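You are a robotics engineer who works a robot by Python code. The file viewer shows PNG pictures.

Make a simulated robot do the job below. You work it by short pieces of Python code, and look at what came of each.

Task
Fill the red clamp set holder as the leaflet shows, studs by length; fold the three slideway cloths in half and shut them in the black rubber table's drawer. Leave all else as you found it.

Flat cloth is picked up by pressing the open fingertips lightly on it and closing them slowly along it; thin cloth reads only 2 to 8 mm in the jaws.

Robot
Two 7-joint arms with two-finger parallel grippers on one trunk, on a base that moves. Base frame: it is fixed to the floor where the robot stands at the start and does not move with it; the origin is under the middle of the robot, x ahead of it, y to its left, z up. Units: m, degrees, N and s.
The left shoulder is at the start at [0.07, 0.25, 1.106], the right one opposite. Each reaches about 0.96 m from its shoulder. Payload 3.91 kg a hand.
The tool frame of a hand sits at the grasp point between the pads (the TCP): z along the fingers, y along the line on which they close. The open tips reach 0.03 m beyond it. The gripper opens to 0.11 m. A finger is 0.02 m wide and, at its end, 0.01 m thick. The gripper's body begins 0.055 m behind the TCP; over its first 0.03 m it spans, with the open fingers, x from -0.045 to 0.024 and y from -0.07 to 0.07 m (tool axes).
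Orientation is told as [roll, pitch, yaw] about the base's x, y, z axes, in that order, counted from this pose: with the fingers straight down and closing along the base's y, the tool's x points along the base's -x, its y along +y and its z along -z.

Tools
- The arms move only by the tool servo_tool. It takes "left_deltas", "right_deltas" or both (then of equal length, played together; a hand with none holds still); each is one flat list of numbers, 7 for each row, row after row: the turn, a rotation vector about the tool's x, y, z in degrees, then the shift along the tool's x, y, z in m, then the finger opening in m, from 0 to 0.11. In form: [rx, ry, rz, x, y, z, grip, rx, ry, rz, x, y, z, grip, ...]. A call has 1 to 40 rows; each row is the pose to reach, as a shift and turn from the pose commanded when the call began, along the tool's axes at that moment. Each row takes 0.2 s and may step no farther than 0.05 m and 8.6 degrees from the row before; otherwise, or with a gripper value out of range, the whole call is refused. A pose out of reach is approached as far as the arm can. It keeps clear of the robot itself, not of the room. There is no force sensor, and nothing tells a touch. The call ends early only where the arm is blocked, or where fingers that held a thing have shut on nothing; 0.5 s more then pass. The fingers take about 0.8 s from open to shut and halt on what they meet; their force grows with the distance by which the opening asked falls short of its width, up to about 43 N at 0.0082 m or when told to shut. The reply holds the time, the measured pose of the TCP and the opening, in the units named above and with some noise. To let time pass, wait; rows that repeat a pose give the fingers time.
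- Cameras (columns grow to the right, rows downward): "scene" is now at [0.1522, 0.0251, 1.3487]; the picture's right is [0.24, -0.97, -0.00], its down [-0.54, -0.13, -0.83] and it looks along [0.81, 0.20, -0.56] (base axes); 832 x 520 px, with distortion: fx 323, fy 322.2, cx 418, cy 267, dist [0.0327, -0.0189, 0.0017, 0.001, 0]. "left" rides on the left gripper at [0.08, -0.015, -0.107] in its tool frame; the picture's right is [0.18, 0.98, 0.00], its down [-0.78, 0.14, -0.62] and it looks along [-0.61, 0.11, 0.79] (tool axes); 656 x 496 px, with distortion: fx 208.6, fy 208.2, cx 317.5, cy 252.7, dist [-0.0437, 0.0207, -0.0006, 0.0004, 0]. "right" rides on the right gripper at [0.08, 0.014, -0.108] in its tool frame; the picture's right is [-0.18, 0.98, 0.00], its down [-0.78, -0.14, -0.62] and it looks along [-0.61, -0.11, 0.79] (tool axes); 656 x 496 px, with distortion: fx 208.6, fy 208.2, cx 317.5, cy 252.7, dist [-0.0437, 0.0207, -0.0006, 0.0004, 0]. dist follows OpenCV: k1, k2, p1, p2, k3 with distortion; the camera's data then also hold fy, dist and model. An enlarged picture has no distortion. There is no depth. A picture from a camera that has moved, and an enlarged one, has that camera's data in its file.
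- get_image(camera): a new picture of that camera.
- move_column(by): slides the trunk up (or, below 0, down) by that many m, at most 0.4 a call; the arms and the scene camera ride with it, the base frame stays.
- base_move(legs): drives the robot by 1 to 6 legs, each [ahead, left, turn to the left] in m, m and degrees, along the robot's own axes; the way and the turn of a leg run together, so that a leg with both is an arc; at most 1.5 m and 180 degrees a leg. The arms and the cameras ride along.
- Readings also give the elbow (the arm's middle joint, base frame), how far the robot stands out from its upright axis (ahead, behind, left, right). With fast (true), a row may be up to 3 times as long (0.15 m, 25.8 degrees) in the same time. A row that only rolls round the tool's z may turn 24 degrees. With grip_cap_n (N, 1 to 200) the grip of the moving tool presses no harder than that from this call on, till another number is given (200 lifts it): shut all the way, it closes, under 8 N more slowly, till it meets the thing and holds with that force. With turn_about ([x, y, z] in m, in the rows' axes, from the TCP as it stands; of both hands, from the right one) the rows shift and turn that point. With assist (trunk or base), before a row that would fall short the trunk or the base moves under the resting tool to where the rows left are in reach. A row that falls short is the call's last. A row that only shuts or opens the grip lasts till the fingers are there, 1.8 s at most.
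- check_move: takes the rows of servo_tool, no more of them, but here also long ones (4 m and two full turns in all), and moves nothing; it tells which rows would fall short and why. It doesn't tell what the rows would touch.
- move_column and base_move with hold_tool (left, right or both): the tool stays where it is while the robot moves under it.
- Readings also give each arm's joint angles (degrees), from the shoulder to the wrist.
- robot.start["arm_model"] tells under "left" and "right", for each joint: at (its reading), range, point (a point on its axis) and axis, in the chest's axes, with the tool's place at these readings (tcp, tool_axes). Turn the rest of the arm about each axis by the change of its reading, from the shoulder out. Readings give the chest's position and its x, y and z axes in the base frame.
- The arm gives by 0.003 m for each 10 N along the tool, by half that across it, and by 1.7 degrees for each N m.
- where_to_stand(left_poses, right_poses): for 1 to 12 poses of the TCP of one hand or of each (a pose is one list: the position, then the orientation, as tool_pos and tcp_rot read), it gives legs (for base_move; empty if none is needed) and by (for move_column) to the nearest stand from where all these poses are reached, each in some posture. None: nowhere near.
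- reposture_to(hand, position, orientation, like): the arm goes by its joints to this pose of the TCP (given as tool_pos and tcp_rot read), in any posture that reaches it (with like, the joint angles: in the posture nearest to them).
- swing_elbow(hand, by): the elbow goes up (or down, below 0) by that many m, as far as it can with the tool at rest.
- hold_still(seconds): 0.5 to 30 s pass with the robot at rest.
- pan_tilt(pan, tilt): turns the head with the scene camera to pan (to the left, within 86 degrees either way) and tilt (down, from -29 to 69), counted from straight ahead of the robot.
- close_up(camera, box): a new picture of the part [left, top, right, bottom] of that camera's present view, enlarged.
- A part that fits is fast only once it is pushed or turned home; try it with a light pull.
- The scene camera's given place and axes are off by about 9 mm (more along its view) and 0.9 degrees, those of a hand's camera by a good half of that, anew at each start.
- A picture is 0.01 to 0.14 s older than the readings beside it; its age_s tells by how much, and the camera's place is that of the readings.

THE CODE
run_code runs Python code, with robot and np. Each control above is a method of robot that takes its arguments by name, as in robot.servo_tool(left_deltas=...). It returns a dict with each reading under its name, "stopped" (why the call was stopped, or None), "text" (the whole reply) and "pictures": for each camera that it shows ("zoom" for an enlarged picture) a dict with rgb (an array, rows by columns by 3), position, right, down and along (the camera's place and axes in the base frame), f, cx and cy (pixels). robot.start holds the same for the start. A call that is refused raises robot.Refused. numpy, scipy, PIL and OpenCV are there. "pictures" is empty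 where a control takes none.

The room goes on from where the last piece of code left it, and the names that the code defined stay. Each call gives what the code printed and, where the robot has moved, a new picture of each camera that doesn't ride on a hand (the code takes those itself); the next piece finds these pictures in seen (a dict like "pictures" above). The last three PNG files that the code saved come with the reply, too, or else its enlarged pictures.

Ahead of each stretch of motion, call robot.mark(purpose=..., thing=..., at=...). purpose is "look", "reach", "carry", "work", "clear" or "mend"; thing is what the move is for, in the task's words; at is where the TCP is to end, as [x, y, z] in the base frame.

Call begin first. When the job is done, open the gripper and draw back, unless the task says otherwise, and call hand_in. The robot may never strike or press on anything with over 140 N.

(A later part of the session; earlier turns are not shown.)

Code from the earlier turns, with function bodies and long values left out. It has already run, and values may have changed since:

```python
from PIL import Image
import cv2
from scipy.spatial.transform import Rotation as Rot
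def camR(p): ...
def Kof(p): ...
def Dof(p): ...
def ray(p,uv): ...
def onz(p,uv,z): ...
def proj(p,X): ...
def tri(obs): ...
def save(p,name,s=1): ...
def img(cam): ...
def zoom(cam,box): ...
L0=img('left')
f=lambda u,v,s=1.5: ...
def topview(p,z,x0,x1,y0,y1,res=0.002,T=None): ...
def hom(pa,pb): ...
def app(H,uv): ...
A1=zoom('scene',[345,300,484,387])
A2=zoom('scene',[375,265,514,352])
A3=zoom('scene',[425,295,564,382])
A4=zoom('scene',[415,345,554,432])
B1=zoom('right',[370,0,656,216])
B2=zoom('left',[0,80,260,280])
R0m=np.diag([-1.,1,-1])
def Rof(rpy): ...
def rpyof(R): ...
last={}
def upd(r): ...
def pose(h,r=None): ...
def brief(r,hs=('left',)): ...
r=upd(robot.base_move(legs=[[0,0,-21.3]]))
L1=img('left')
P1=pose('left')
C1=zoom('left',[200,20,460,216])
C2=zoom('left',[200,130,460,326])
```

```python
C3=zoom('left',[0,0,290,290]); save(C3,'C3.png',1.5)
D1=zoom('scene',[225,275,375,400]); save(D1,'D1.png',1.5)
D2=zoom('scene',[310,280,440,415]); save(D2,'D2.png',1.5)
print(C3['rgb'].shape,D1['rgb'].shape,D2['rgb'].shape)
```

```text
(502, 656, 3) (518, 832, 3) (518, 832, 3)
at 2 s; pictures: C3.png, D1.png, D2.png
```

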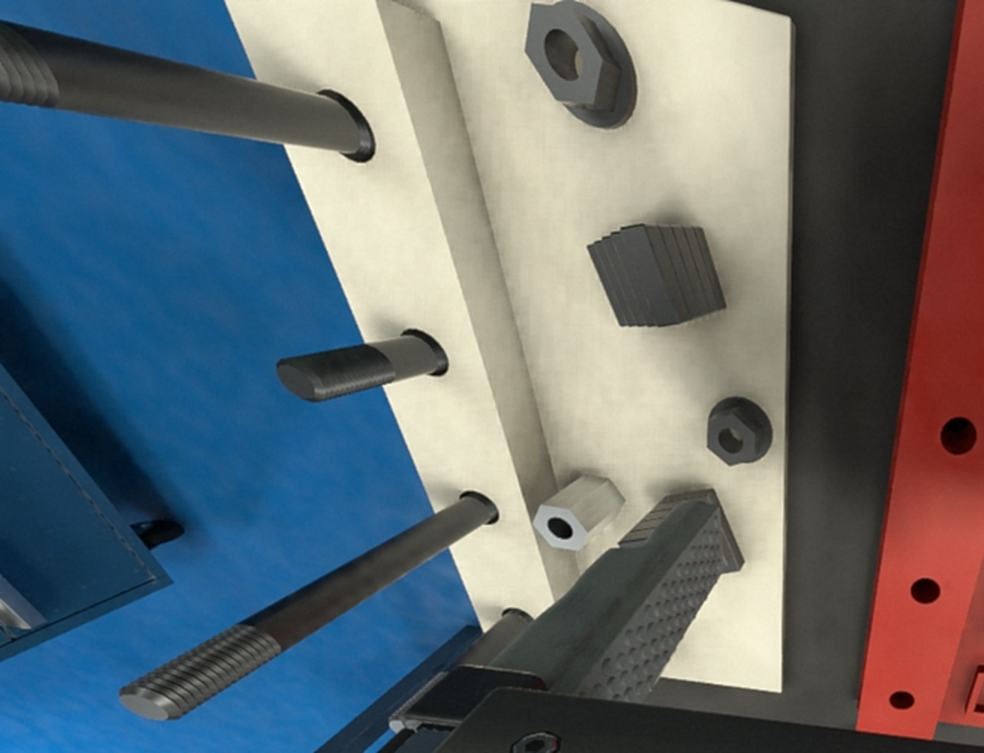

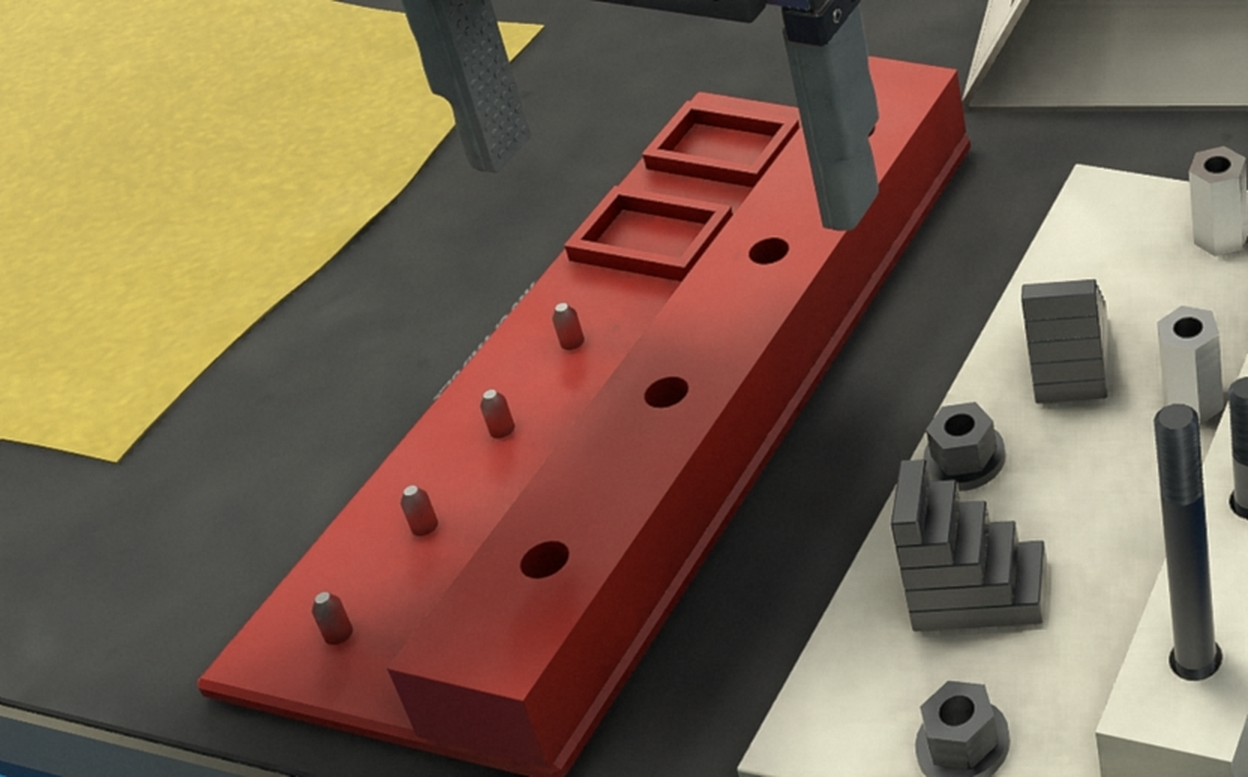

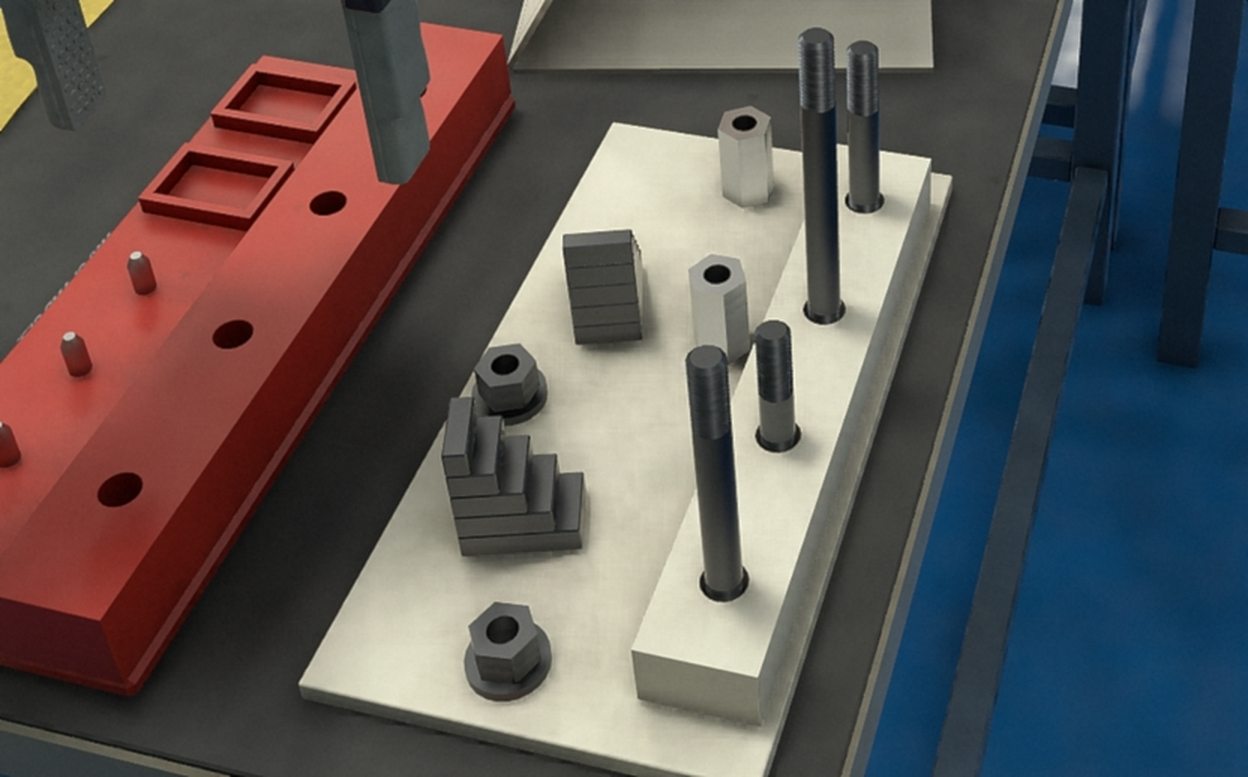

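```python
from scipy.optimize import least_squares
OBS=[]   # (view, cam, pic, name, normalized xy)
VIEW={}
def addobs(view,cam,p,d,s=1.5,sig=1.0):
    if view not in VIEW: VIEW[view]=dict(cam=cam,pos=np.array(p['position'],float),R=Rot.from_matrix(camR(p)).as_matrix())
    for n,uv in d.items():
        uv=f(uv[0],uv[1],s)
        xy=cv2.undistortPointsIter(np.array([[uv]],float),Kof(p),Dof(p),None,None,(3,100,1e-9))[0,0]
        OBS.append((view,n,xy,sig/p['f']))
addobs('S0','scene',A1,dict(h150=(545,398),h125=(723.5,216.5),h100=(879,58),p4=(264,366),p3=(383.5,257.5),p2=(493.5,157.5),p1=(595.5,65.5),bnf=(339,485),bnb=(498,577),f1=(1104.5,369),yc=(38,122)))
addobs('S0','scene',A2,dict(h75=(747.5,232),h100=(611,371),h125=(456,529),bff=(759,126),bfb=(895,180),k1ff=(522,150),k1fb=(641,198),k1nb=(588,247),k1nf=(470,196),k2ff=(414,245),k2fb=(537,296),k2nb=(480,347),k2nf=(358,293),tff=(1038,351)))
addobs('S0','scene',A3,dict(c1=(821,137.5),c2=(750,366),f1=(392,414.5),s150=(1026,37),s75=(855,483),s125=(780,502),Bfl=(520,243),Bfr=(628,261),Bnr=(625,283),Bnl=(516,264),Bbl=(497,412),Bbr=(600,431),Afl=(323,447),Afr=(357,453),Anr=(336,537),Anl=(301,529),Abl=(288,684),Abr=(470,730)))
addobs('S0','scene',A4,dict(f2=(432,374),s125=(872,58),s75=(947,39),tnf=(118,357)))
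addobs('R0','right',B1,dict(s75=(353,199),s150=(390,689),f1=(548,406),c2=(268,538),h100=(724,659),p1=(946,592),Bnl=(508,540),Bfl=(501,570),Bfr=(402,582),Bnr=(410,555)),sig=0.7)
addobs('L0','left',B2,dict(h150=(443,302),h125=(437,508.5),h100=(432,659),p4=(756,363),p3=(723,479),f1=(127,399),bnb=(333,63),bnf=(555,184),tff=(297,707)),sig=0.7)
addobs('L1','left',C1,dict(h150=(563.5,221),h125=(489.5,566),p4=(879.5,189),p3=(790,413.5),p2=(721.5,586.5),p1=(667.5,722),f1=(157,572)),sig=0.7)
addobs('L1','left',C2,dict(h100=(440.5,376),h75=(406.5,535),k2nb=(562,389),k2nf=(675,407),k2ff=(643,454),k2fb=(544,450),k1nb=(524,506),k1nf=(626,519),k1ff=(602,558),k1fb=(511,553),tff=(230,523)),sig=2)
addobs('L1','left',C3,dict(f2=(562,55),c2=(560,528),f1=(730,440),s75=(295,381),s150=(148,703),h125=(959,436),h100=(926,591),h75=(902,700)),sig=1)
addobs('S1','scene',D1,dict(h150=(544.5,559.5),h125=(666.5,392),h100=(769,250.5),p4=(323,597.5),p3=(410.5,490),p2=(490,393.5),p1=(561.5,307),bnf=(387,670),bnb=(524,701),bfb=(958,69),yc=(118,462),k1ff=(694,109),k1fb=(785,122),k1nb=(746,163),k1nf=(656,149),k2ff=(624,195),k2fb=(717,210),k2nb=(676,256),k2nf=(581,238)))
addobs('S1','scene',D2,dict(c1=(744.5,122.5),c2=(717,274),f1=(504.5,365),f2=(502,629.5),s150=(816,37),s100=(863,49),s75=(773,330),s125=(707,357),tff=(613,123),tnf=(300,684),Bfl=(563,235),Bfr=(631,230),Bnr=(632,242),Bnl=(563,248),Bbl=(575,344),Bbr=(641,339),Afl=(451,398),Afr=(473,396),Anr=(466,455),Anl=(443,457),Abl=(462,555),Abr=(582,547)))
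addobs('S0','scene',A3,dict(s100=(1067,68)),sig=3)
PL=[['h150','h125','h100','h75','bnf','bnb','bff','bfb'],['p1','p2','p3','p4'],['k1ff','k1fb','k1nb','k1nf','k2ff','k2fb','k2nb','k2nf'],['c1','c2'],['f1','f2'],['Bfl','Bfr','Bnr','Bnl','Afl','Afr','Anr','Anl'],['Bbl','Bbr','Abl','Abr','tff','tnf']]
DZ=[('s100','s75',0.025),('s125','s75',0.05),('s150','s75',0.075)]
DIST=[]
TOOLOBS=[]  # (cam, normalized xy, point in told camera frame, sigma)
SOL=dict(P={},M={},V={})
def corr(pos,R,m): return pos+R@m[:3], R@Rot.from_rotvec(m[3:]).as_matrix()
def BA(verbose=True,sv=(0.0007,0.12)):
    names=sorted({o[1] for o in OBS}); views=list(VIEW); cams=['scene','left','right']
    ni={n:i for i,n in enumerate(names)}; vi={v:i for i,v in enumerate(views)}
    P0=[]
    for n in names:
        if n in SOL['P']: P0.append(SOL['P'][n]); continue
        o=[o for o in OBS if o[1]==n][0]; V=VIEW[o[0]]; d=V['R']@np.r_[o[2],1]; P0.append(V['pos']+d*(0.86-V['pos'][2])/d[2])
    x0=np.r_[np.ravel(P0),np.ravel([SOL['M'].get(c,np.zeros(6)) for c in cams]),np.ravel([SOL['V'].get(v,np.zeros(6)) for v in views])]
    oi=np.array([ni[o[1]] for o in OBS]); ov=np.array([vi[o[0]] for o in OBS]); oxy=np.array([o[2] for o in OBS]); osg=np.array([o[3] for o in OBS])
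    N=len(names)
    def unp(x): return x[:3*N].reshape(-1,3),x[3*N:3*N+18].reshape(3,6),x[3*N+18:].reshape(-1,6)
    vpos=np.array([VIEW[v]['pos'] for v in views]); vR=np.array([VIEW[v]['R'] for v in views]); vc=np.array([cams.index(VIEW[v]['cam']) for v in views])
    vs=np.array([VIEW[v].get('s',1.) for v in views])
    def res(x):
        P,M,V=unp(x); m=M[vc]+V
        pos=vpos+np.einsum('nij,nj->ni',vR,m[:,:3]); R=vR@Rot.from_rotvec(m[:,3:]).as_matrix()
        Xc=np.einsum('nji,nj->ni',R[ov],P[oi]-pos[ov]); e=((Xc[:,:2]/Xc[:,2:]-oxy)/osg[:,None]).ravel()
        out=[e,M[0]/np.r_[[0.006]*3,[np.radians(0.55)]*3],(M[1:]/np.r_[[0.003]*3,[np.radians(0.35)]*3]).ravel(),(V/np.r_[[sv[0]]*3,[np.radians(sv[1])]*3]/vs[:,None]).ravel()]
        for g in PL:
            z=np.array([P[ni[n],2] for n in g if n in ni]); out.append((z-z.mean())/0.0003)
        out.append([(P[ni[a],2]-P[ni[b],2]-d)/0.0004 for a,b,d in DZ])
        out.append([(np.linalg.norm(P[ni[a]]-P[ni[b]])-d)/0.0002 for a,b,d in DIST])
        for fn in TOOLOBS: out.append(fn(M))
        return np.concatenate([np.ravel(o) for o in out])
    s=least_squares(res,x0,loss='soft_l1',x_scale=0.001,max_nfev=60)
    P,M,V=unp(s.x); SOL['P'].update({n:P[ni[n]].copy() for n in names}); SOL['M']={c:M[i].copy() for i,c in enumerate(cams)}; SOL['V']={v:V[vi[v]].copy() for v in views}
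    e=np.linalg.norm(res(s.x)[:2*len(OBS)].reshape(-1,2),axis=1)
    if verbose:
        print('rms',np.sqrt(np.mean(e**2)),'worst',[(OBS[i][0],OBS[i][1],round(e[i],1)) for i in np.argsort(-e)[:8]])
        for c in cams: print(c,SOL['M'][c][:3]*1000,np.degrees(SOL['M'][c][3:]))
        for v in views: print(' ',v,np.round(SOL['V'][v][:3]*1000,2),np.round(np.degrees(SOL['V'][v][3:]),2))
BA()
PT=SOL['P']
for n in sorted(PT): print(n,PT[n])
for a,b in [('h150','h125'),('h125','h100'),('h100','h75'),('p1','p2'),('p2','p3'),('p3','p4'),('k1ff','k1fb'),('k1nb','k1fb'),('k2nf','k2nb'),('k2nf','k2ff'),('Abl','Abr'),('Bbl','Bbr'),('Bfl','Bfr'),('bnf','bnb'),('bnb','bfb')]:
    d=PT[b]-PT[a]; print(a,b,round(np.linalg.norm(d)*1000,2),round(np.degrees(np.arctan2(d[1],d[0])),2))
```

```text
rms 6.210470956545201 worst [('L0', 'tff', np.float64(49.5)), ('L1', 's150', np.float64(31.9)), ('R0', 's150', np.float64(27.7)), ('S1', 's125', np.float64(11.4)), ('L1', 's75', np.float64(9.6)), ('S0', 's75', np.float64(8.4)), ('S0', 's75', np.float64(8.1)), ('S1', 'yc', np.float64(7.1))]
scene [7.8371 5.8319 4.2904] [ 0.4829 -0.4702  0.5812]
left [-2.7563  2.4826 13.0144] [0.0408 0.1904 0.1133]
right [-11.4957  13.8442   2.5021] [ 0.4091  0.5773 -0.8622]
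  S0 [-0.46  1.04 -0.65] [ 0.06  0.04 -0.01]
  R0 [-0.03  0.13  0.44] [ 0.2   0.11 -0.27]
  L0 [-0.43 -0.42 -0.57] [-0.02 -0.05 -0.  ]
  L1 [0.27 0.69 1.82] [0.05 0.12 0.01]
  S1 [ 0.65 -0.7   1.32] [-0.01 -0.12  0.02]
Abl [0.5587 0.0507 0.84  ]
Abr [0.5561 0.0123 0.84  ]
Afl [0.5975 0.0508 0.871 ]
Afr [0.5974 0.0435 0.871 ]
Anl [0.5734 0.0521 0.8709]
Anr [0.573  0.0448 0.8709]
Bbl [0.6469 0.0148 0.84  ]
Bbr [ 0.6463 -0.0088  0.84  ]
Bfl [0.6718 0.0153 0.871 ]
Bfr [ 0.6714 -0.0099  0.8709]
Bnl [0.6644 0.015  0.8709]
Bnr [ 0.6643 -0.0099  0.8708]
bfb [0.815  0.0439 0.8585]
bff [0.8318 0.0844 0.8585]
bnb [0.5355 0.1534 0.8583]
bnf [0.5513 0.1942 0.8582]
c1 [ 0.7437 -0.0558  0.8563]
c2 [ 0.6584 -0.0406  0.8563]
f1 [0.6393 0.0384 0.8408]
f2 [0.5285 0.0354 0.8406]
h100 [0.7159 0.1062 0.8585]
h125 [0.6503 0.1319 0.8585]
h150 [0.5851 0.1575 0.8584]
h75 [0.7811 0.0805 0.8585]
k1fb [0.7991 0.1124 0.8524]
k1ff [0.8131 0.1495 0.8524]
k1nb [0.7747 0.1231 0.8524]
k1nf [0.7891 0.1594 0.8524]
k2fb [0.7494 0.132  0.8524]
k2ff [0.7632 0.1691 0.8524]
k2nb [0.7254 0.1424 0.8523]
k2nf [0.7401 0.1791 0.8524]
p1 [0.7119 0.1804 0.8445]
p2 [0.6724 0.1962 0.8443]
p3 [0.6324 0.2121 0.8442]
p4 [0.5926 0.2279 0.8439]
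s100 [ 0.7359 -0.1041  0.896 ]
s125 [ 0.5672 -0.0398  0.9096]
s150 [ 0.6502 -0.0786  0.9665]
s75 [ 0.5881 -0.0567  0.8933]
tff [0.7752 0.0007 0.8391]
tnf [0.518  0.0972 0.84  ]
yc [0.6452 0.3055 0.8574]
h150 h125 70.06 -21.46
h125 h100 70.42 -21.44
h100 h75 70.03 -21.47
p1 p2 42.51 158.19
p2 p3 43.04 158.36
p3 p4 42.85 158.39
k1ff k1fb 39.7 -110.75
k1nb k1fb 26.65 -23.71
k2nf k2nb 39.58 -111.84
k2nf k2ff 25.18 -23.36
Abl Abr 38.49 -93.94
Bbl Bbr 23.61 -91.42
Bfl Bfr 25.22 -90.98
bnf bnb 43.74 -111.17
bnb bfb 300.23 -21.41
at 2 s; pictures: none, as the robot has not moved
```

```python
def tri_obs(n):
    A=np.zeros((3,3)); b=np.zeros(3); vs=set()
    for o in OBS:
        if o[1]!=n: continue
        V=VIEW[o[0]]; m=SOL['M'].get(V['cam'],np.zeros(6))+SOL['V'].get(o[0],np.zeros(6)); pos,R=corr(V['pos'],V['R'],m)
        d=R@np.r_[o[2],1]; d/=np.linalg.norm(d); M=np.eye(3)-np.outer(d,d); A+=M; b+=M@pos; vs.add(o[0])
    A[2,2]+=1e-5; b[2]+=1e-5*0.85
    return np.linalg.solve(A,b)
SOL=dict(P={},M={},V={})
for n in {o[1] for o in OBS}: SOL['P'][n]=tri_obs(n)
for n in sorted(SOL['P']): print(n,SOL['P'][n],end='; ')
import inspect
_ls=least_squares
def least_squares(fn,x0,**k):
    if k.get('loss')=='soft_l1' and k.get('max_nfev')==60:
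        s=_ls(fn,x0,x_scale='jac',max_nfev=100)
        return _ls(fn,s.x,loss='soft_l1',f_scale=1.5,x_scale='jac',max_nfev=200)
    return _ls(fn,x0,**k)
print(); BA()
PT=SOL['P']
def showpts():
    for n in sorted(PT): print(n,PT[n],end='; ')
    print()
    for a,b in [('h150','h125'),('h125','h100'),('h100','h75'),('p1','p2'),('p2','p3'),('p3','p4'),('k1ff','k1fb'),('k1nb','k1fb'),('k2nf','k2nb'),('k2nf','k2ff'),('Abl','Abr'),('Bbl','Bbr'),('Bfl','Bfr'),('bnf','bnb'),('bnb','bfb')]:
        d=PT[b]-PT[a]; print(a,b,round(np.linalg.norm(d)*1000,2),round(np.degrees(np.arctan2(d[1],d[0])),2),end='; ')
showpts()
```

```text
Abl [0.5574 0.0511 0.8391]; Abr [0.5559 0.0123 0.8384]; Afl [0.5834 0.0505 0.8844]; Afr [0.5821 0.0432 0.8858]; Anl [0.5609 0.0518 0.8832]; Anr [0.5599 0.0446 0.884 ]; Bbl [0.6442 0.0147 0.8411]; Bbr [ 0.6455 -0.0092  0.8393]; Bfl [0.6614 0.0156 0.8797]; Bfr [ 0.6599 -0.009   0.8806]; Bnl [0.6546 0.0156 0.8791]; Bnr [ 0.6533 -0.0089  0.8804]; bfb [0.8081 0.0438 0.8621]; bff [0.8432 0.0857 0.85  ]; bnb [0.5266 0.1524 0.8654]; bnf [0.5427 0.1929 0.8643]; c1 [ 0.7268 -0.0543  0.8701]; c2 [ 0.6461 -0.0385  0.8678]; f1 [0.6302 0.039  0.8488]; f2 [0.5184 0.0363 0.8506]; h100 [0.7077 0.1067 0.864 ]; h125 [0.6408 0.1326 0.8659]; h150 [0.5753 0.1579 0.8664]; h75 [0.7773 0.0815 0.8602]; k1fb [0.8231 0.1175 0.8305]; k1ff [0.8326 0.1556 0.8334]; k1nb [0.79   0.1273 0.8371]; k1nf [0.814  0.1679 0.8289]; k2fb [0.7667 0.1374 0.8341]; k2ff [0.77   0.173  0.8423]; k2nb [0.7356 0.1469 0.8398]; k2nf [0.7535 0.1861 0.8368]; p1 [0.707  0.1822 0.8457]; p2 [0.6634 0.1967 0.8496]; p3 [0.6228 0.2121 0.851 ]; p4 [0.5829 0.2277 0.8511]; s100 [ 0.6918 -0.0975  0.9296]; s125 [ 0.5216 -0.0326  0.9584]; s150 [ 0.6334 -0.0757  0.9814]; s75 [ 0.5789 -0.0543  0.9072]; tff [ 0.7815 -0.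      0.8311]; tnf [0.5188 0.0986 0.8352]; yc [0.6722 0.3243 0.825 ]; 
rms 0.6810514530917297 worst [('L1', 'k2ff', np.float64(2.9)), ('S1', 'k2ff', np.float64(2.3)), ('S1', 'k1nb', np.float64(2.2)), ('S0', 'k2ff', np.float64(1.9)), ('L1', 'k1ff', np.float64(1.7)), ('L1', 'k1nb', np.float64(1.6)), ('L1', 'k2nb', np.float64(1.4)), ('S0', 'k1nb', np.float64(1.2))]
scene [-2.089  -0.6525 -0.1178] [ 0.0448 -0.0856  0.4028]
left [1.7093 0.6343 6.1445] [-0.1233 -0.0328  0.084 ]
right [-0.5053  1.2353 -2.2555] [-0.0514  0.1998 -0.0397]
  S0 [-0.26  0.22 -0.14] [0.01 0.   0.04]
  R0 [-0.03  0.06 -0.11] [-0.01  0.02 -0.  ]
  L0 [0.16 0.05 0.08] [ 0.    0.02 -0.01]
  L1 [-0.07 -0.01  0.12] [-0.02 -0.02  0.02]
  S1 [ 0.23 -0.23  0.14] [-0.01 -0.01 -0.02]
Abl [0.5665 0.0566 0.8292]; Abr [0.5639 0.017  0.8292]; Afl [0.5894 0.0552 0.8794]; Afr [0.5894 0.0479 0.8794]; Anl [0.5657 0.0566 0.8794]; Anr [0.5653 0.0492 0.8794]; Bbl [0.6569 0.0192 0.8292]; Bbr [ 0.6563 -0.0052  0.8292]; Bfl [0.6627 0.0193 0.8794]; Bfr [ 0.6616 -0.0053  0.8796]; Bnl [0.6556 0.0191 0.8791]; Bnr [ 0.6548 -0.0052  0.8795]; bfb [0.8075 0.0474 0.8637]; bff [0.824  0.0878 0.8638]; bnb [0.5301 0.1578 0.8637]; bnf [0.5459 0.1984 0.8636]; c1 [ 0.7324 -0.0511  0.8659]; c2 [ 0.6485 -0.0351  0.8659]; f1 [0.633  0.0428 0.8471]; f2 [0.5228 0.04   0.847 ]; h100 [0.7094 0.11   0.8639]; h125 [0.6446 0.1359 0.8638]; h150 [0.5796 0.1617 0.8638]; h75 [0.7746 0.0842 0.8637]; k1fb [0.8118 0.1187 0.8417]; k1ff [0.8259 0.1565 0.8417]; k1nb [0.7865 0.1297 0.8418]; k1nf [0.8014 0.1671 0.8417]; k2fb [0.7612 0.139  0.8417]; k2ff [0.7749 0.1766 0.8417]; k2nb [0.7364 0.1499 0.8418]; k2nf [0.7513 0.1874 0.8417]; p1 [0.707  0.1841 0.8486]; p2 [0.6671 0.2    0.8487]; p3 [0.627  0.2159 0.8488]; p4 [0.5872 0.2317 0.8487]; s100 [ 0.692  -0.0943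  0.9295]; s125 [ 0.5252 -0.0292  0.9545]; s150 [ 0.6366 -0.0724  0.9789]; s75 [ 0.581  -0.0509  0.9045]; tff [0.7846 0.0034 0.8292]; tnf [0.5247 0.1046 0.8292]; yc [0.6827 0.3343 0.8187]; 
h150 h125 69.97 -21.66; h125 h100 69.83 -21.72; h100 h75 70.1 -21.63; p1 p2 42.93 158.27; p2 p3 43.1 158.47; p3 p4 42.84 158.27; k1ff k1fb 40.35 -110.47; k1nb k1fb 27.63 -23.51; k2nf k2nb 40.38 -111.73; k2nf k2ff 25.88 -24.7; Abl Abr 39.69 -93.79; Bbl Bbr 24.41 -91.23; Bfl Bfr 24.64 -92.51; bnf bnb 43.49 -111.31; bnb bfb 298.6 -21.71;
at 2 s; pictures: none, as the robot has not moved
```

```python
def fix(p,cam,view=None):
    m=SOL['M'][cam]+(SOL['V'][view] if view else 0)
    pos,R=corr(np.array(p['position'],float),Rot.from_matrix(camR(p)).as_matrix(),m)
    q=dict(p); q['position']=pos; q['right'],q['down'],q['along']=R.T; return q
def draw(p,pts,name,s=1.5,col=(0,255,0),lines=()):
    im=np.array(Image.fromarray(p['rgb']).resize((int(p['rgb'].shape[1]*s),int(p['rgb'].shape[0]*s)),Image.LANCZOS))
    g=lambda X:(proj(p,X)+.5)*s-.5
    if len(pts):
        for uv in g(pts):
            if np.all(np.abs(uv)<5000): cv2.drawMarker(im,(int(round(uv[0])),int(round(uv[1]))),col,cv2.MARKER_CROSS,9,1)
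    for L in lines:
        c=col
        if isinstance(L,tuple): L,c=L
        cv2.polylines(im,[np.int32(np.round(np.clip(g(L),-5000,5000)*16))],False,c,1,cv2.LINE_AA,4)
    if name: save(im,name)
    return im
F1=zoom('left',[160,175,270,258]); F2=zoom('left',[360,205,470,288])
def fingerlines(P,w):
    out=[]
    for sg in(-1,1):
        q=np.array([[.01,sg*w/2,-.02],[.01,sg*w/2,.03],[-.01,sg*w/2,.03],[-.01,sg*w/2,-.02]])
        out.append(P[0]+q@P[1].T)
    return out
a=draw(fix(F1,'left','L1'),[],None,lines=fingerlines(P1,.11)+[(l,(255,0,0)) for l in []]); 
b=draw(fix(F2,'left','L1'),[],None,lines=fingerlines(P1,.11))
save(a,'F1.png'); save(b,'F2.png')
Rc=P1[1].T@camR(L1); tc=P1[1].T@(L1['position']-P1[0]); print(tc,Rc)
```

```text
[ 0.0798 -0.0146 -0.1069] [[ 0.1786 -0.7762 -0.6048]
 [ 0.9839  0.1411  0.1095]
 [ 0.0004 -0.6145  0.7889]]
at 2 s; pictures: F1.png, F2.png
```

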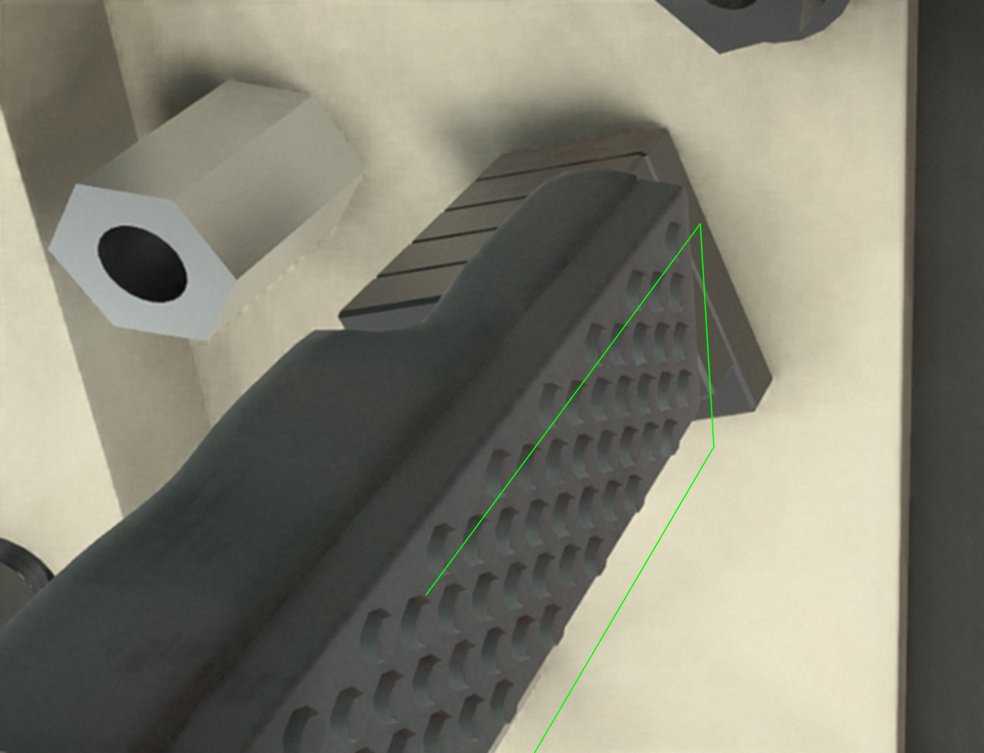

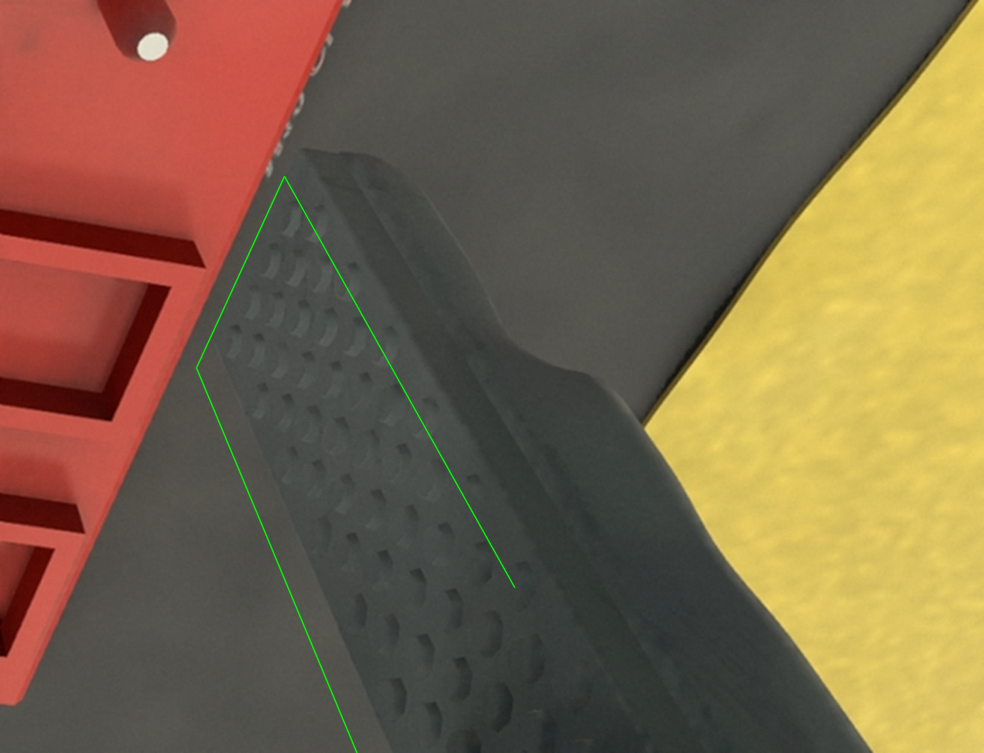

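```python
def nrm(p,uv,s=1.5):
    return cv2.undistortPointsIter(np.array([[f(uv[0],uv[1],s)]],float),Kof(p),Dof(p),None,None,(3,100,1e-9))[0,0]
tcN=np.array([0.08,-0.015,-0.107]); 
print([ (P[1].T@(L['position']-P[0])) for P,L in [(pose('left',robot.start),L0),(P1,L1)]])
tcN=tc.copy(); RcN=Rot.from_matrix(Rc).as_matrix()
FO=[(nrm(F1,(681,186)),1,-1,.11),(nrm(F1,(700,410)),-1,-1,.11),(nrm(F2,(301,149)),1,1,.11),(nrm(F2,(213,343)),-1,1,.11)]
def fres(x):
    pos,R=corr(tcN,RcN,np.r_[x[:3],SOL['M']['left'][3:]+x[4:7]]); e=[]
    for xy,sx,sy,w in FO:
        X=R.T@(np.array([sx*x[3],sy*w/2,.03])-pos); e+=list((X[:2]/X[2]-xy)*1250*1.5/3)
    return np.r_[e,x[4:7]/np.radians(0.2)]
s=_ls(fres,[0,0,0,.01,0,0,0],x_scale=0.001); print(s.x[:4]*1000,np.degrees(s.x[4:]),s.fun)
print('cam in finger frame',corr(tcN,RcN,np.r_[s.x[:3],0,0,0])[0],' by BA',corr(tcN,RcN,SOL['M']['left'])[0])
```

```text
[array([ 0.08  , -0.0146, -0.1071]), array([ 0.0798, -0.0146, -0.1069])]
[ 1.4895  2.6713 10.0884  9.704 ] [ 0.0028 -0.0208 -0.0793] [ 0.7023 -0.0087 -0.8216  0.3858  0.2109  0.054  -0.1645 -0.4652  0.0141 -0.1042 -0.3965]
cam in finger frame [ 0.0719 -0.0116 -0.1006]  by BA [ 0.0759 -0.0121 -0.1025]
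at 2 s; pictures: none, as the robot has not moved
```

```python
from scipy.spatial.transform import Slerp
CMD={h:[*pose(h),last[h+'_grip_width']] for h in('left','right')}
CMD['left'][2]=CMD['right'][2]=0.11
def resync(h): CMD[h][0],CMD[h][1]=pose(h)
def path(start,wps,v=0.04,w=7.5,n=None,ease=True):
    """poses through waypoints (pos,R,grip); v m and w deg per row"""
    Ps=[start[0]]; Rs=[start[1]]; Gs=[start[2]]; T=[0.]
    for wp in wps:
        p=np.array(wp[0],float) if wp[0] is not None else Ps[-1]; R=wp[1] if len(wp)>1 and wp[1] is not None else Rs[-1]
        if np.ndim(R)==1: R=Rof(R)
        g=wp[2] if len(wp)>2 and wp[2] is not None else Gs[-1]; vv=wp[3] if len(wp)>3 else v
        rv=np.degrees(Rot.from_matrix(Rs[-1].T@R).as_rotvec()); a=np.linalg.norm(rv)
        ww=w if np.linalg.norm(rv[:2])>0.3 else max(w,min(2*w,20))
        T.append(T[-1]+max(np.linalg.norm(p-Ps[-1])/vv,a/ww,1e-3)); Ps.append(p); Rs.append(R); Gs.append(g)
    T=np.array(T); tot=T[-1]
    if n is None: n=int(np.ceil(tot+(1.0 if ease and tot>1.5 else 0)))
    st=np.ones(n)
    if ease and n>=3: st[0]=0.55; st[-1]=0.45
    ts=np.cumsum(st)/st.sum()*tot; ts[-1]=tot; ts=np.minimum(ts,tot)
    sl=Slerp(T,Rot.from_matrix(Rs)); Ps=np.array(Ps)
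    return [(np.array([np.interp(t,T,Ps[:,k]) for k in range(3)]),sl(t).as_matrix(),float(np.interp(t,T,Gs))) for t in ts]
def rows(h,poses):
    p0,Rr,_=CMD[h]; out=[]
    for p,R,g in poses: out+=list(np.degrees(Rot.from_matrix(Rr.T@R).as_rotvec()))+list(Rr.T@(p-p0))+[min(max(g,0),0.11)]
    return [float(x) for x in out]
def play(d,quiet=False,**k):
    r=upd(robot.servo_tool(**{h+'_deltas':rows(h,ps) for h,ps in d.items()},**k))
    for h,ps in d.items():
        CMD[h]=list(ps[-1])
        p,R=pose(h); e=p-CMD[h][0]; ea=np.degrees(Rot.from_matrix(R@CMD[h][1].T).as_rotvec())
        if not quiet: print(h,'err mm',np.round(e*1000,1),'deg',np.round(ea,2))
        if r['stopped']: resync(h)
    if not quiet or r['stopped']: brief(r,tuple(d))
    if r['stopped']: print(r['text'][:600])
    return r
def go(h,wps,v=0.04,w=7.5,ease=True,**k): return play({h:path(CMD[h],wps,v,w,ease=ease)},**k)
def grip(h,g,**k): return play({h:[(CMD[h][0],CMD[h][1],g)]},**k)
def chk(h,wps,**k):
    r=robot.check_move(**{h+'_deltas':rows(h,path(CMD[h],wps,**k))}); print(r['text'])
YAW=-21.6
U=np.array([np.cos(np.radians(YAW)),np.sin(np.radians(YAW)),0]); Vv=np.array([-U[1],U[0],0]); Zz=np.array([0,0,1.])
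tgt=PT['s75']+[0,0,0.05]+0.002*U
robot.mark(purpose='reach',thing='75 mm stud',at=[float(x) for x in tgt])
r=go('left',[(tgt+0.05*Vv+[0,0,0.015],[0,0,YAW],0.045),(tgt,None,0.034)])
L2=img('left'); P2=pose('left'); save(L2,'L2.png',1.5)
E1=zoom('left',[250,170,380,268]); save(E1,'E1.png',1.5)
```

```text
left err mm [-1.  -0.4  1. ] deg [0.17 0.15 0.1 ]
t=4.1 stopped=None | left [0.5819, -0.052, 0.9555] [0.1, 0.2, -21.5] g=0.0345 j=[90.4, 39.8, -83.8, 105.9, 92.0, -96.2, 66.0] elb=[0.542, 0.3161, 1.108]
at 4 s; pictures: scene, L2.png, E1.png
```

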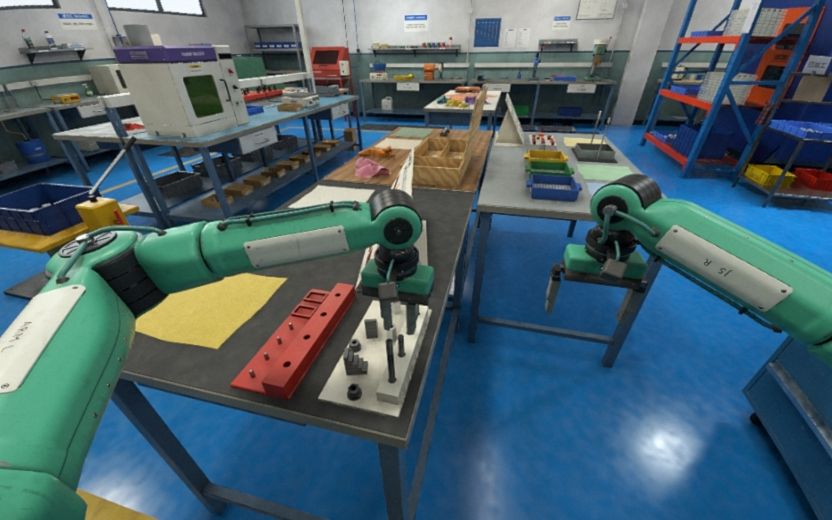

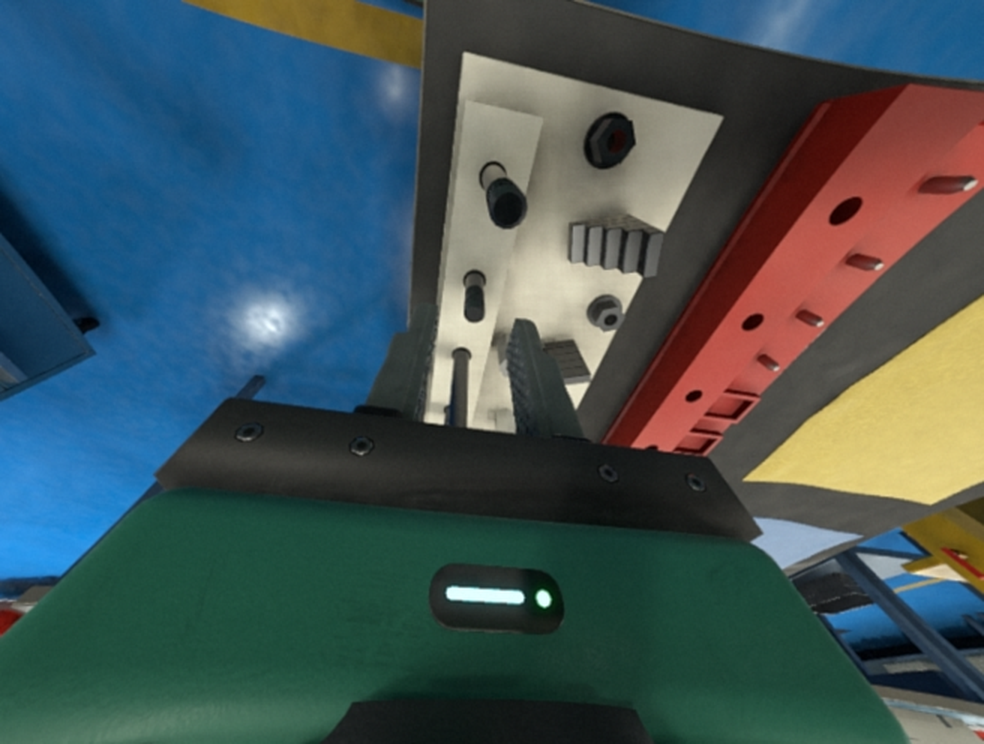

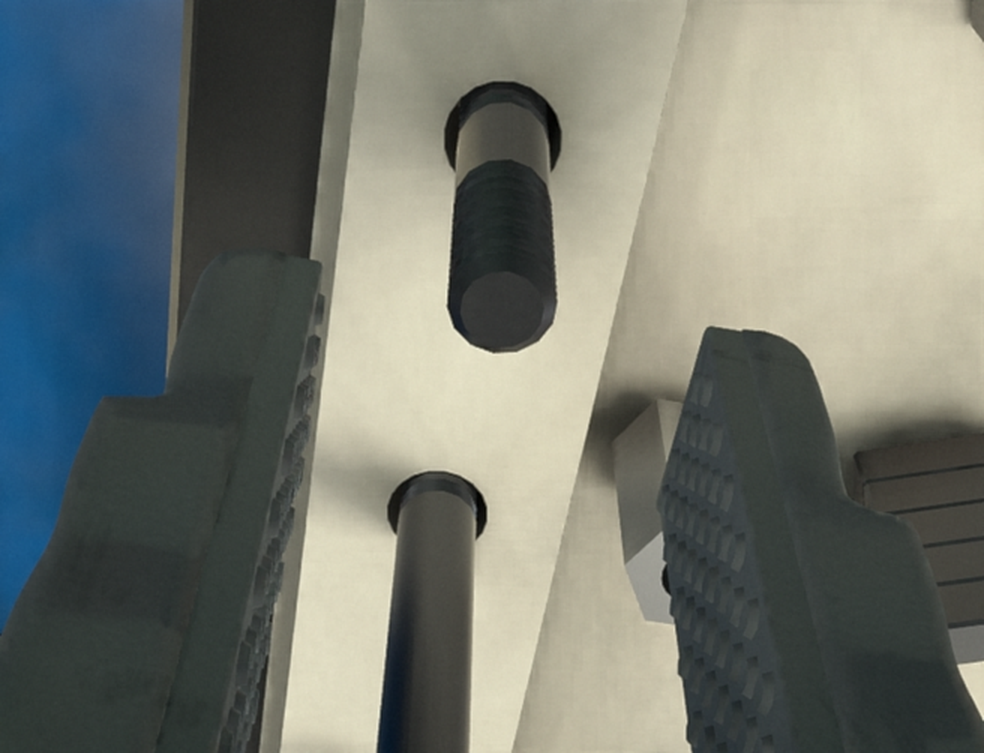

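```python
from scipy import ndimage as ndi
from scipy.signal import fftconvolve
FULL={'left':(656,496),'right':(656,496),'scene':(832,520)}
def zoom_at(cam,full,X,k=6.0):
    W,H=FULL[cam]; u,v=proj(fix(full,cam),X)[0]; w,h=W/k,H/k
    if not(0<u<W and 0<v<H): return None
    l=int(np.clip(u-w/2,0,W-w-1)); t=int(np.clip(v-h/2,0,H-h-1))
    return zoom(cam,[l,t,l+int(np.ceil(w)),t+int(np.ceil(h))])
def patch(p,X,half=0.016,res=0.0001,ax=None):
    ax=ax or (np.array([1.,0,0]),np.array([0,1.,0]))
    g=np.arange(-half,half+res/2,res); A,B=np.meshgrid(g,g,indexing='ij')
    P=np.array(X)+A[...,None]*ax[0]+B[...,None]*ax[1]
    uv=proj(p,P.reshape(-1,3)).reshape(A.shape+(2,)).astype(np.float32)
    return cv2.remap(p['rgb'],uv[...,0],uv[...,1],cv2.INTER_CUBIC),g
def circle(p,X,r,sign=1,search=0.006,chan=None):
    """circle of radius ~r on the level plane through X; sign 1: dark inside"""
    res=0.0001; im,g=patch(p,X,r+search+0.002,res); I=im.astype(float)
    I=np.log(12+(I[...,chan] if chan is not None else I.mean(-1)))
    gx=ndi.gaussian_filter(I,2,order=(1,0)); gy=ndi.gaussian_filter(I,2,order=(0,1))
    k=np.arange(-int(r/res)-8,int(r/res)+9); A,B=np.meshgrid(k,k,indexing='ij'); rr=np.hypot(A,B)+1e-9; ring=np.exp(-((rr-r/res)/2.5)**2)
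    m=np.hypot(gx,gy); c=np.percentile(m,90); sc_=1/(1+m/c)
    sc=sign*(fftconvolve(gx*sc_,(ring*A/rr)[::-1,::-1],'same')+fftconvolve(gy*sc_,(ring*B/rr)[::-1,::-1],'same'))
    GA,GB=np.meshgrid(g,g,indexing='ij'); sc[np.hypot(GA,GB)>search]=-1e9
    c0=np.array(np.unravel_index(np.argmax(sc),sc.shape),float); rad=r/res
    for it in range(2):
        th=np.linspace(0,2*np.pi,72,endpoint=False); ts=rad+np.arange(-6,6.1,0.25)
        xs=c0[0]+np.cos(th)[:,None]*ts; ys=c0[1]+np.sin(th)[:,None]*ts
        Il=im.astype(float)[...,chan] if chan is not None else im.astype(float).mean(-1)
        G=sign*(ndi.map_coordinates(ndi.gaussian_filter(Il,1.5,order=(1,0)),[xs,ys],order=1)*np.cos(th)[:,None]+ndi.map_coordinates(ndi.gaussian_filter(Il,1.5,order=(0,1)),[xs,ys],order=1)*np.sin(th)[:,None])
        j=G.argmax(1); ok=G.max(1)>0.2*np.median(G.max(1)); e=np.c_[c0[0]+np.cos(th)*ts[j],c0[1]+np.sin(th)*ts[j]][ok]
        s=_ls(lambda x:np.hypot(*(e-x[:2]).T)-x[2],np.r_[c0,rad],loss='cauchy',f_scale=1.); c0=s.x[:2]; rad=s.x[2]
    q=np.mean(np.abs(s.fun)<1.5)*ok.mean()
    vis=im.copy(); cv2.circle(vis,(int(c0[1]*16),int(c0[0]*16)),int(rad*16),(0,255,0),1,cv2.LINE_AA,4)
    return np.array(X)+[g[0]+c0[0]*res,g[0]+c0[1]*res,0],rad*res,q,cv2.resize(vis,(160,160),interpolation=cv2.INTER_AREA)
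SPEC=dict(h=(0.0071,1,0),p=(0.0019,-1,1),c=(0.005,1,None),f=(0.005,1,None))
def auto(view,cam,full,names,search=0.005,qmin=0.6):
    vis=[]
    for n in names:
        z=zoom_at(cam,full,PT[n])
        if z is None: continue
        r,sg,ch=SPEC[n[0]]; q=fix(z,cam); X,rad,ql,v=circle(q,PT[n],r,sg,search,ch); vis.append(v)
        print(n,np.round((X-PT[n])[:2]*1000,2),'r %.2f q %.2f'%(rad*1000,ql),end='; ')
        if ql>qmin: addobs(view,cam,z,{n:tuple(proj(q,X)[0])},s=1,sig=1.0)
    print()
    if vis: save(np.hstack(vis),'auto.png')
auto('L2','left',L2,['h150','h125','h100','p1','p2','p3','p4','f1','f2'])
addobs('L2','left',E1,dict(s75=(502,310)),sig=1)
FO+=[(nrm(E1,(321,262)),1,-1,.0345),(nrm(E1,(707,326)),1,1,.0345),(nrm(E1,(659,505)),-1,1,.0345)]
def fres(x):
    pos,R=corr(tcN,RcN,np.r_[x[:3],SOL['M']['left'][3:]+x[4:7]]); e=[]
    for xy,sx,sy,w in FO:
        X=R.T@(np.array([sx*x[3],sy*(w/2+x[7]),.03])-pos); e+=list((X[:2]/X[2]-xy)*1250*1.5/(2 if sx>0 else 5))
    return np.r_[e,x[4:7]/np.radians(0.2)]
BA(); PT=SOL['P']
s=_ls(fres,[0,0,0,.01,0,0,0,0],x_scale=0.001); print(s.x[:4]*1000,np.degrees(s.x[4:7]),s.x[7]*1000,s.fun)
print('cam in finger frame',corr(tcN,RcN,np.r_[s.x[:3],0,0,0])[0],' by BA',corr(tcN,RcN,SOL['M']['left'])[0])
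G1=zoom('scene',[340,290,479,377]); save(G1,'G1.png',1.5)
```

```text
h150 [-0.31 -0.03] r 7.00 q 1.00; h125 [-0.34  0.12] r 6.99 q 1.00; h100 [-0.24  0.18] r 6.98 q 1.00; p1 [-0.2   0.57] r 2.02 q 1.00; p2 [-0.48  0.4 ] r 2.02 q 1.00; p3 [-0.37  0.33] r 2.01 q 1.00; p4 [-0.51  0.33] r 2.00 q 1.00; f1 [-0.16 -0.11] r 5.08 q 1.00; f2 [-0.37 -0.13] r 5.12 q 0.74; 
rms 0.668832272953015 worst [('L1', 'k2ff', np.float64(3.0)), ('S1', 'k2ff', np.float64(2.3)), ('S1', 'k1nb', np.float64(2.2)), ('S0', 'k2ff', np.float64(1.9)), ('L1', 'k1ff', np.float64(1.8)), ('L1', 'k1nb', np.float64(1.5)), ('L1', 'k2nb', np.float64(1.3)), ('S0', 'k1nb', np.float64(1.2))]
scene [-1.9005 -0.7983 -0.356 ] [ 0.0318 -0.107   0.411 ]
left [2.0121 0.7216 6.3095] [-0.0989 -0.0633  0.0944]
right [-0.6153  1.3206 -2.0104] [-0.0401  0.2412 -0.0493]
  S0 [-0.3   0.22 -0.17] [0.01 0.   0.04]
  R0 [-0.03  0.07 -0.1 ] [-0.    0.03 -0.01]
  L0 [0.17 0.03 0.13] [-0.    0.03 -0.02]
  L1 [-0.16  0.02  0.05] [-0.    0.01 -0.  ]
  S1 [ 0.27 -0.23  0.16] [-0.01 -0.01 -0.03]
  L2 [ 0.09 -0.01  0.02] [-0.01 -0.04  0.03]
[1.5484 3.0003 8.0314 9.9082] [ 0.005   0.0136 -0.0622] 0.798665420232212 [ 0.3663  0.0638 -0.7163  0.5862  0.2666 -0.0526 -0.2184 -0.0491 -0.1435 -0.0721  0.0144  0.131  -0.4229 -0.7681  0.0248  0.0681 -0.311 ]
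cam in finger frame [ 0.0729 -0.0118 -0.1024]  by BA [ 0.0758 -0.0118 -0.1024]
at 4 s; pictures: auto.png, G1.png
```

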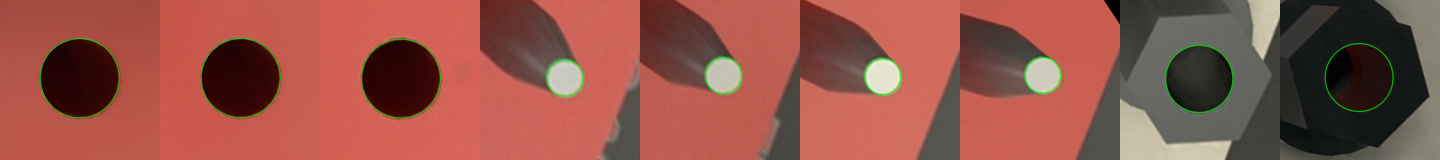

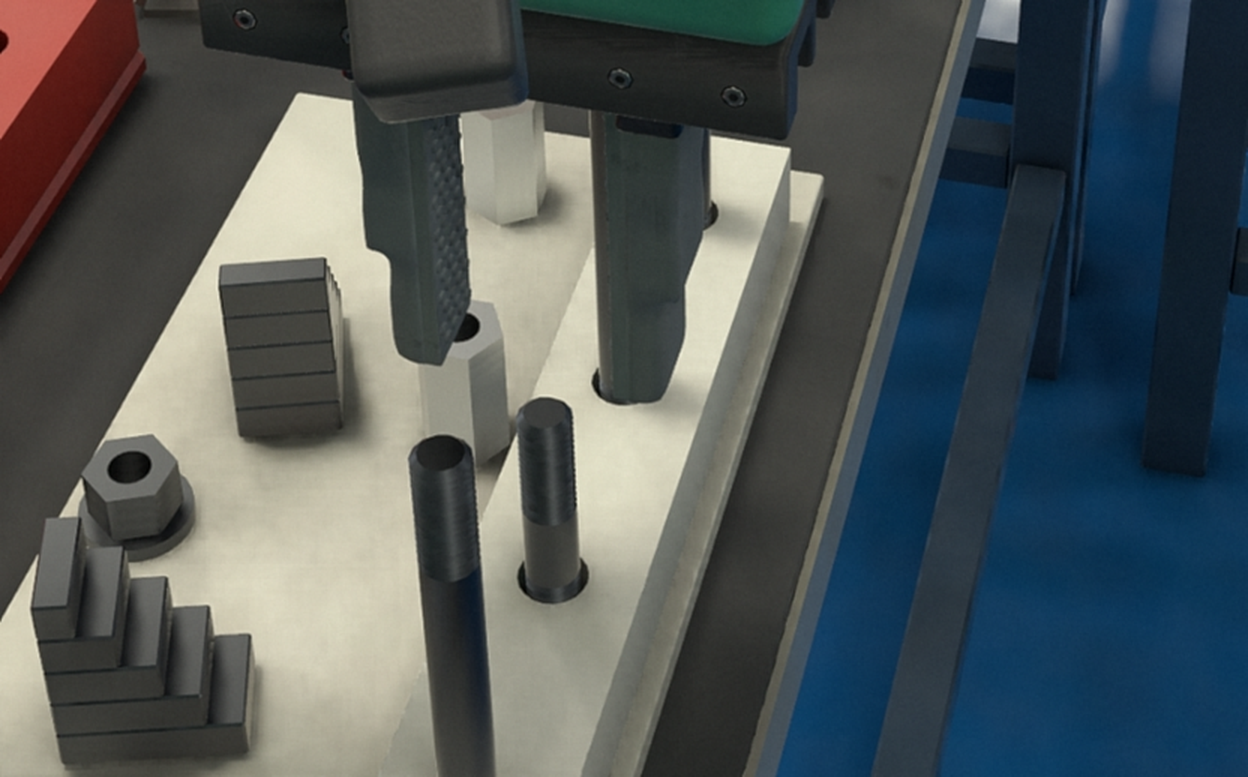

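```python
CF=corr(tcN,RcN,np.r_[s.x[:3],SOL['M']['left'][3:]+s.x[4:7]])   # camera in the finger frame
def truepose(pic):
    Rt=camR(pic)@CF[1].T; return pic['position']-Rt@CF[0],Rt
T2=truepose(fix(L2,'left','L2')); print(T2[0],rpyof(T2[1]),'told',P2[0],rpyof(P2[1]),'cmd',CMD['left'][0])
print('stud in fingers',T2[1].T@(PT['s75']-T2[0]))
OFF=T2[0]-CMD['left'][0]; print('OFF',OFF)
tgt=PT['s75']+[0,0,0.008]-OFF
robot.mark(purpose='reach',thing='75 mm stud',at=[float(x) for x in tgt])
r=go('left',[(tgt,None,0.026)],v=0.02)
r=grip('left',0.0)
L3=img('left'); P3=pose('left'); E2=zoom('left',[250,170,380,268]); save(E2,'E2.png',1.5)
G2=zoom('scene',[340,300,479,387]); save(G2,'G2.png',1.5)
```

```text
[ 0.579  -0.0508  0.9555] [  0.1384   0.176  -21.6462] told [ 0.5819 -0.052   0.9555] [  0.1   0.2 -21.5] cmd [ 0.5829 -0.0516  0.9545]
stud in fingers [-0.0022  0.0006  0.0512]
OFF [-0.0039  0.0008  0.001 ]
left err mm [-1.4  0.1  1. ] deg [ 0.15 -0.17  0.1 ]
t=5.4 stopped=None | left [0.5837, -0.0516, 0.9123] [0.2, -0.1, -21.5] g=0.0276 j=[86.2, 40.1, -85.8, 106.2, 87.3, -92.5, 65.7] elb=[0.5409, 0.318, 1.0902]
left err mm [-1.3 -0.1  0.8] deg [ 0.15 -0.17  0.1 ]
t=6.1 stopped=None | left [0.5838, -0.0518, 0.9121] [0.2, -0.1, -21.5] g=0.0105 j=[86.2, 40.1, -85.8, 106.1, 87.3, -92.5, 65.7] elb=[0.5409, 0.318, 1.0902]
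at 6 s; pictures: scene, E2.png, G2.png
```

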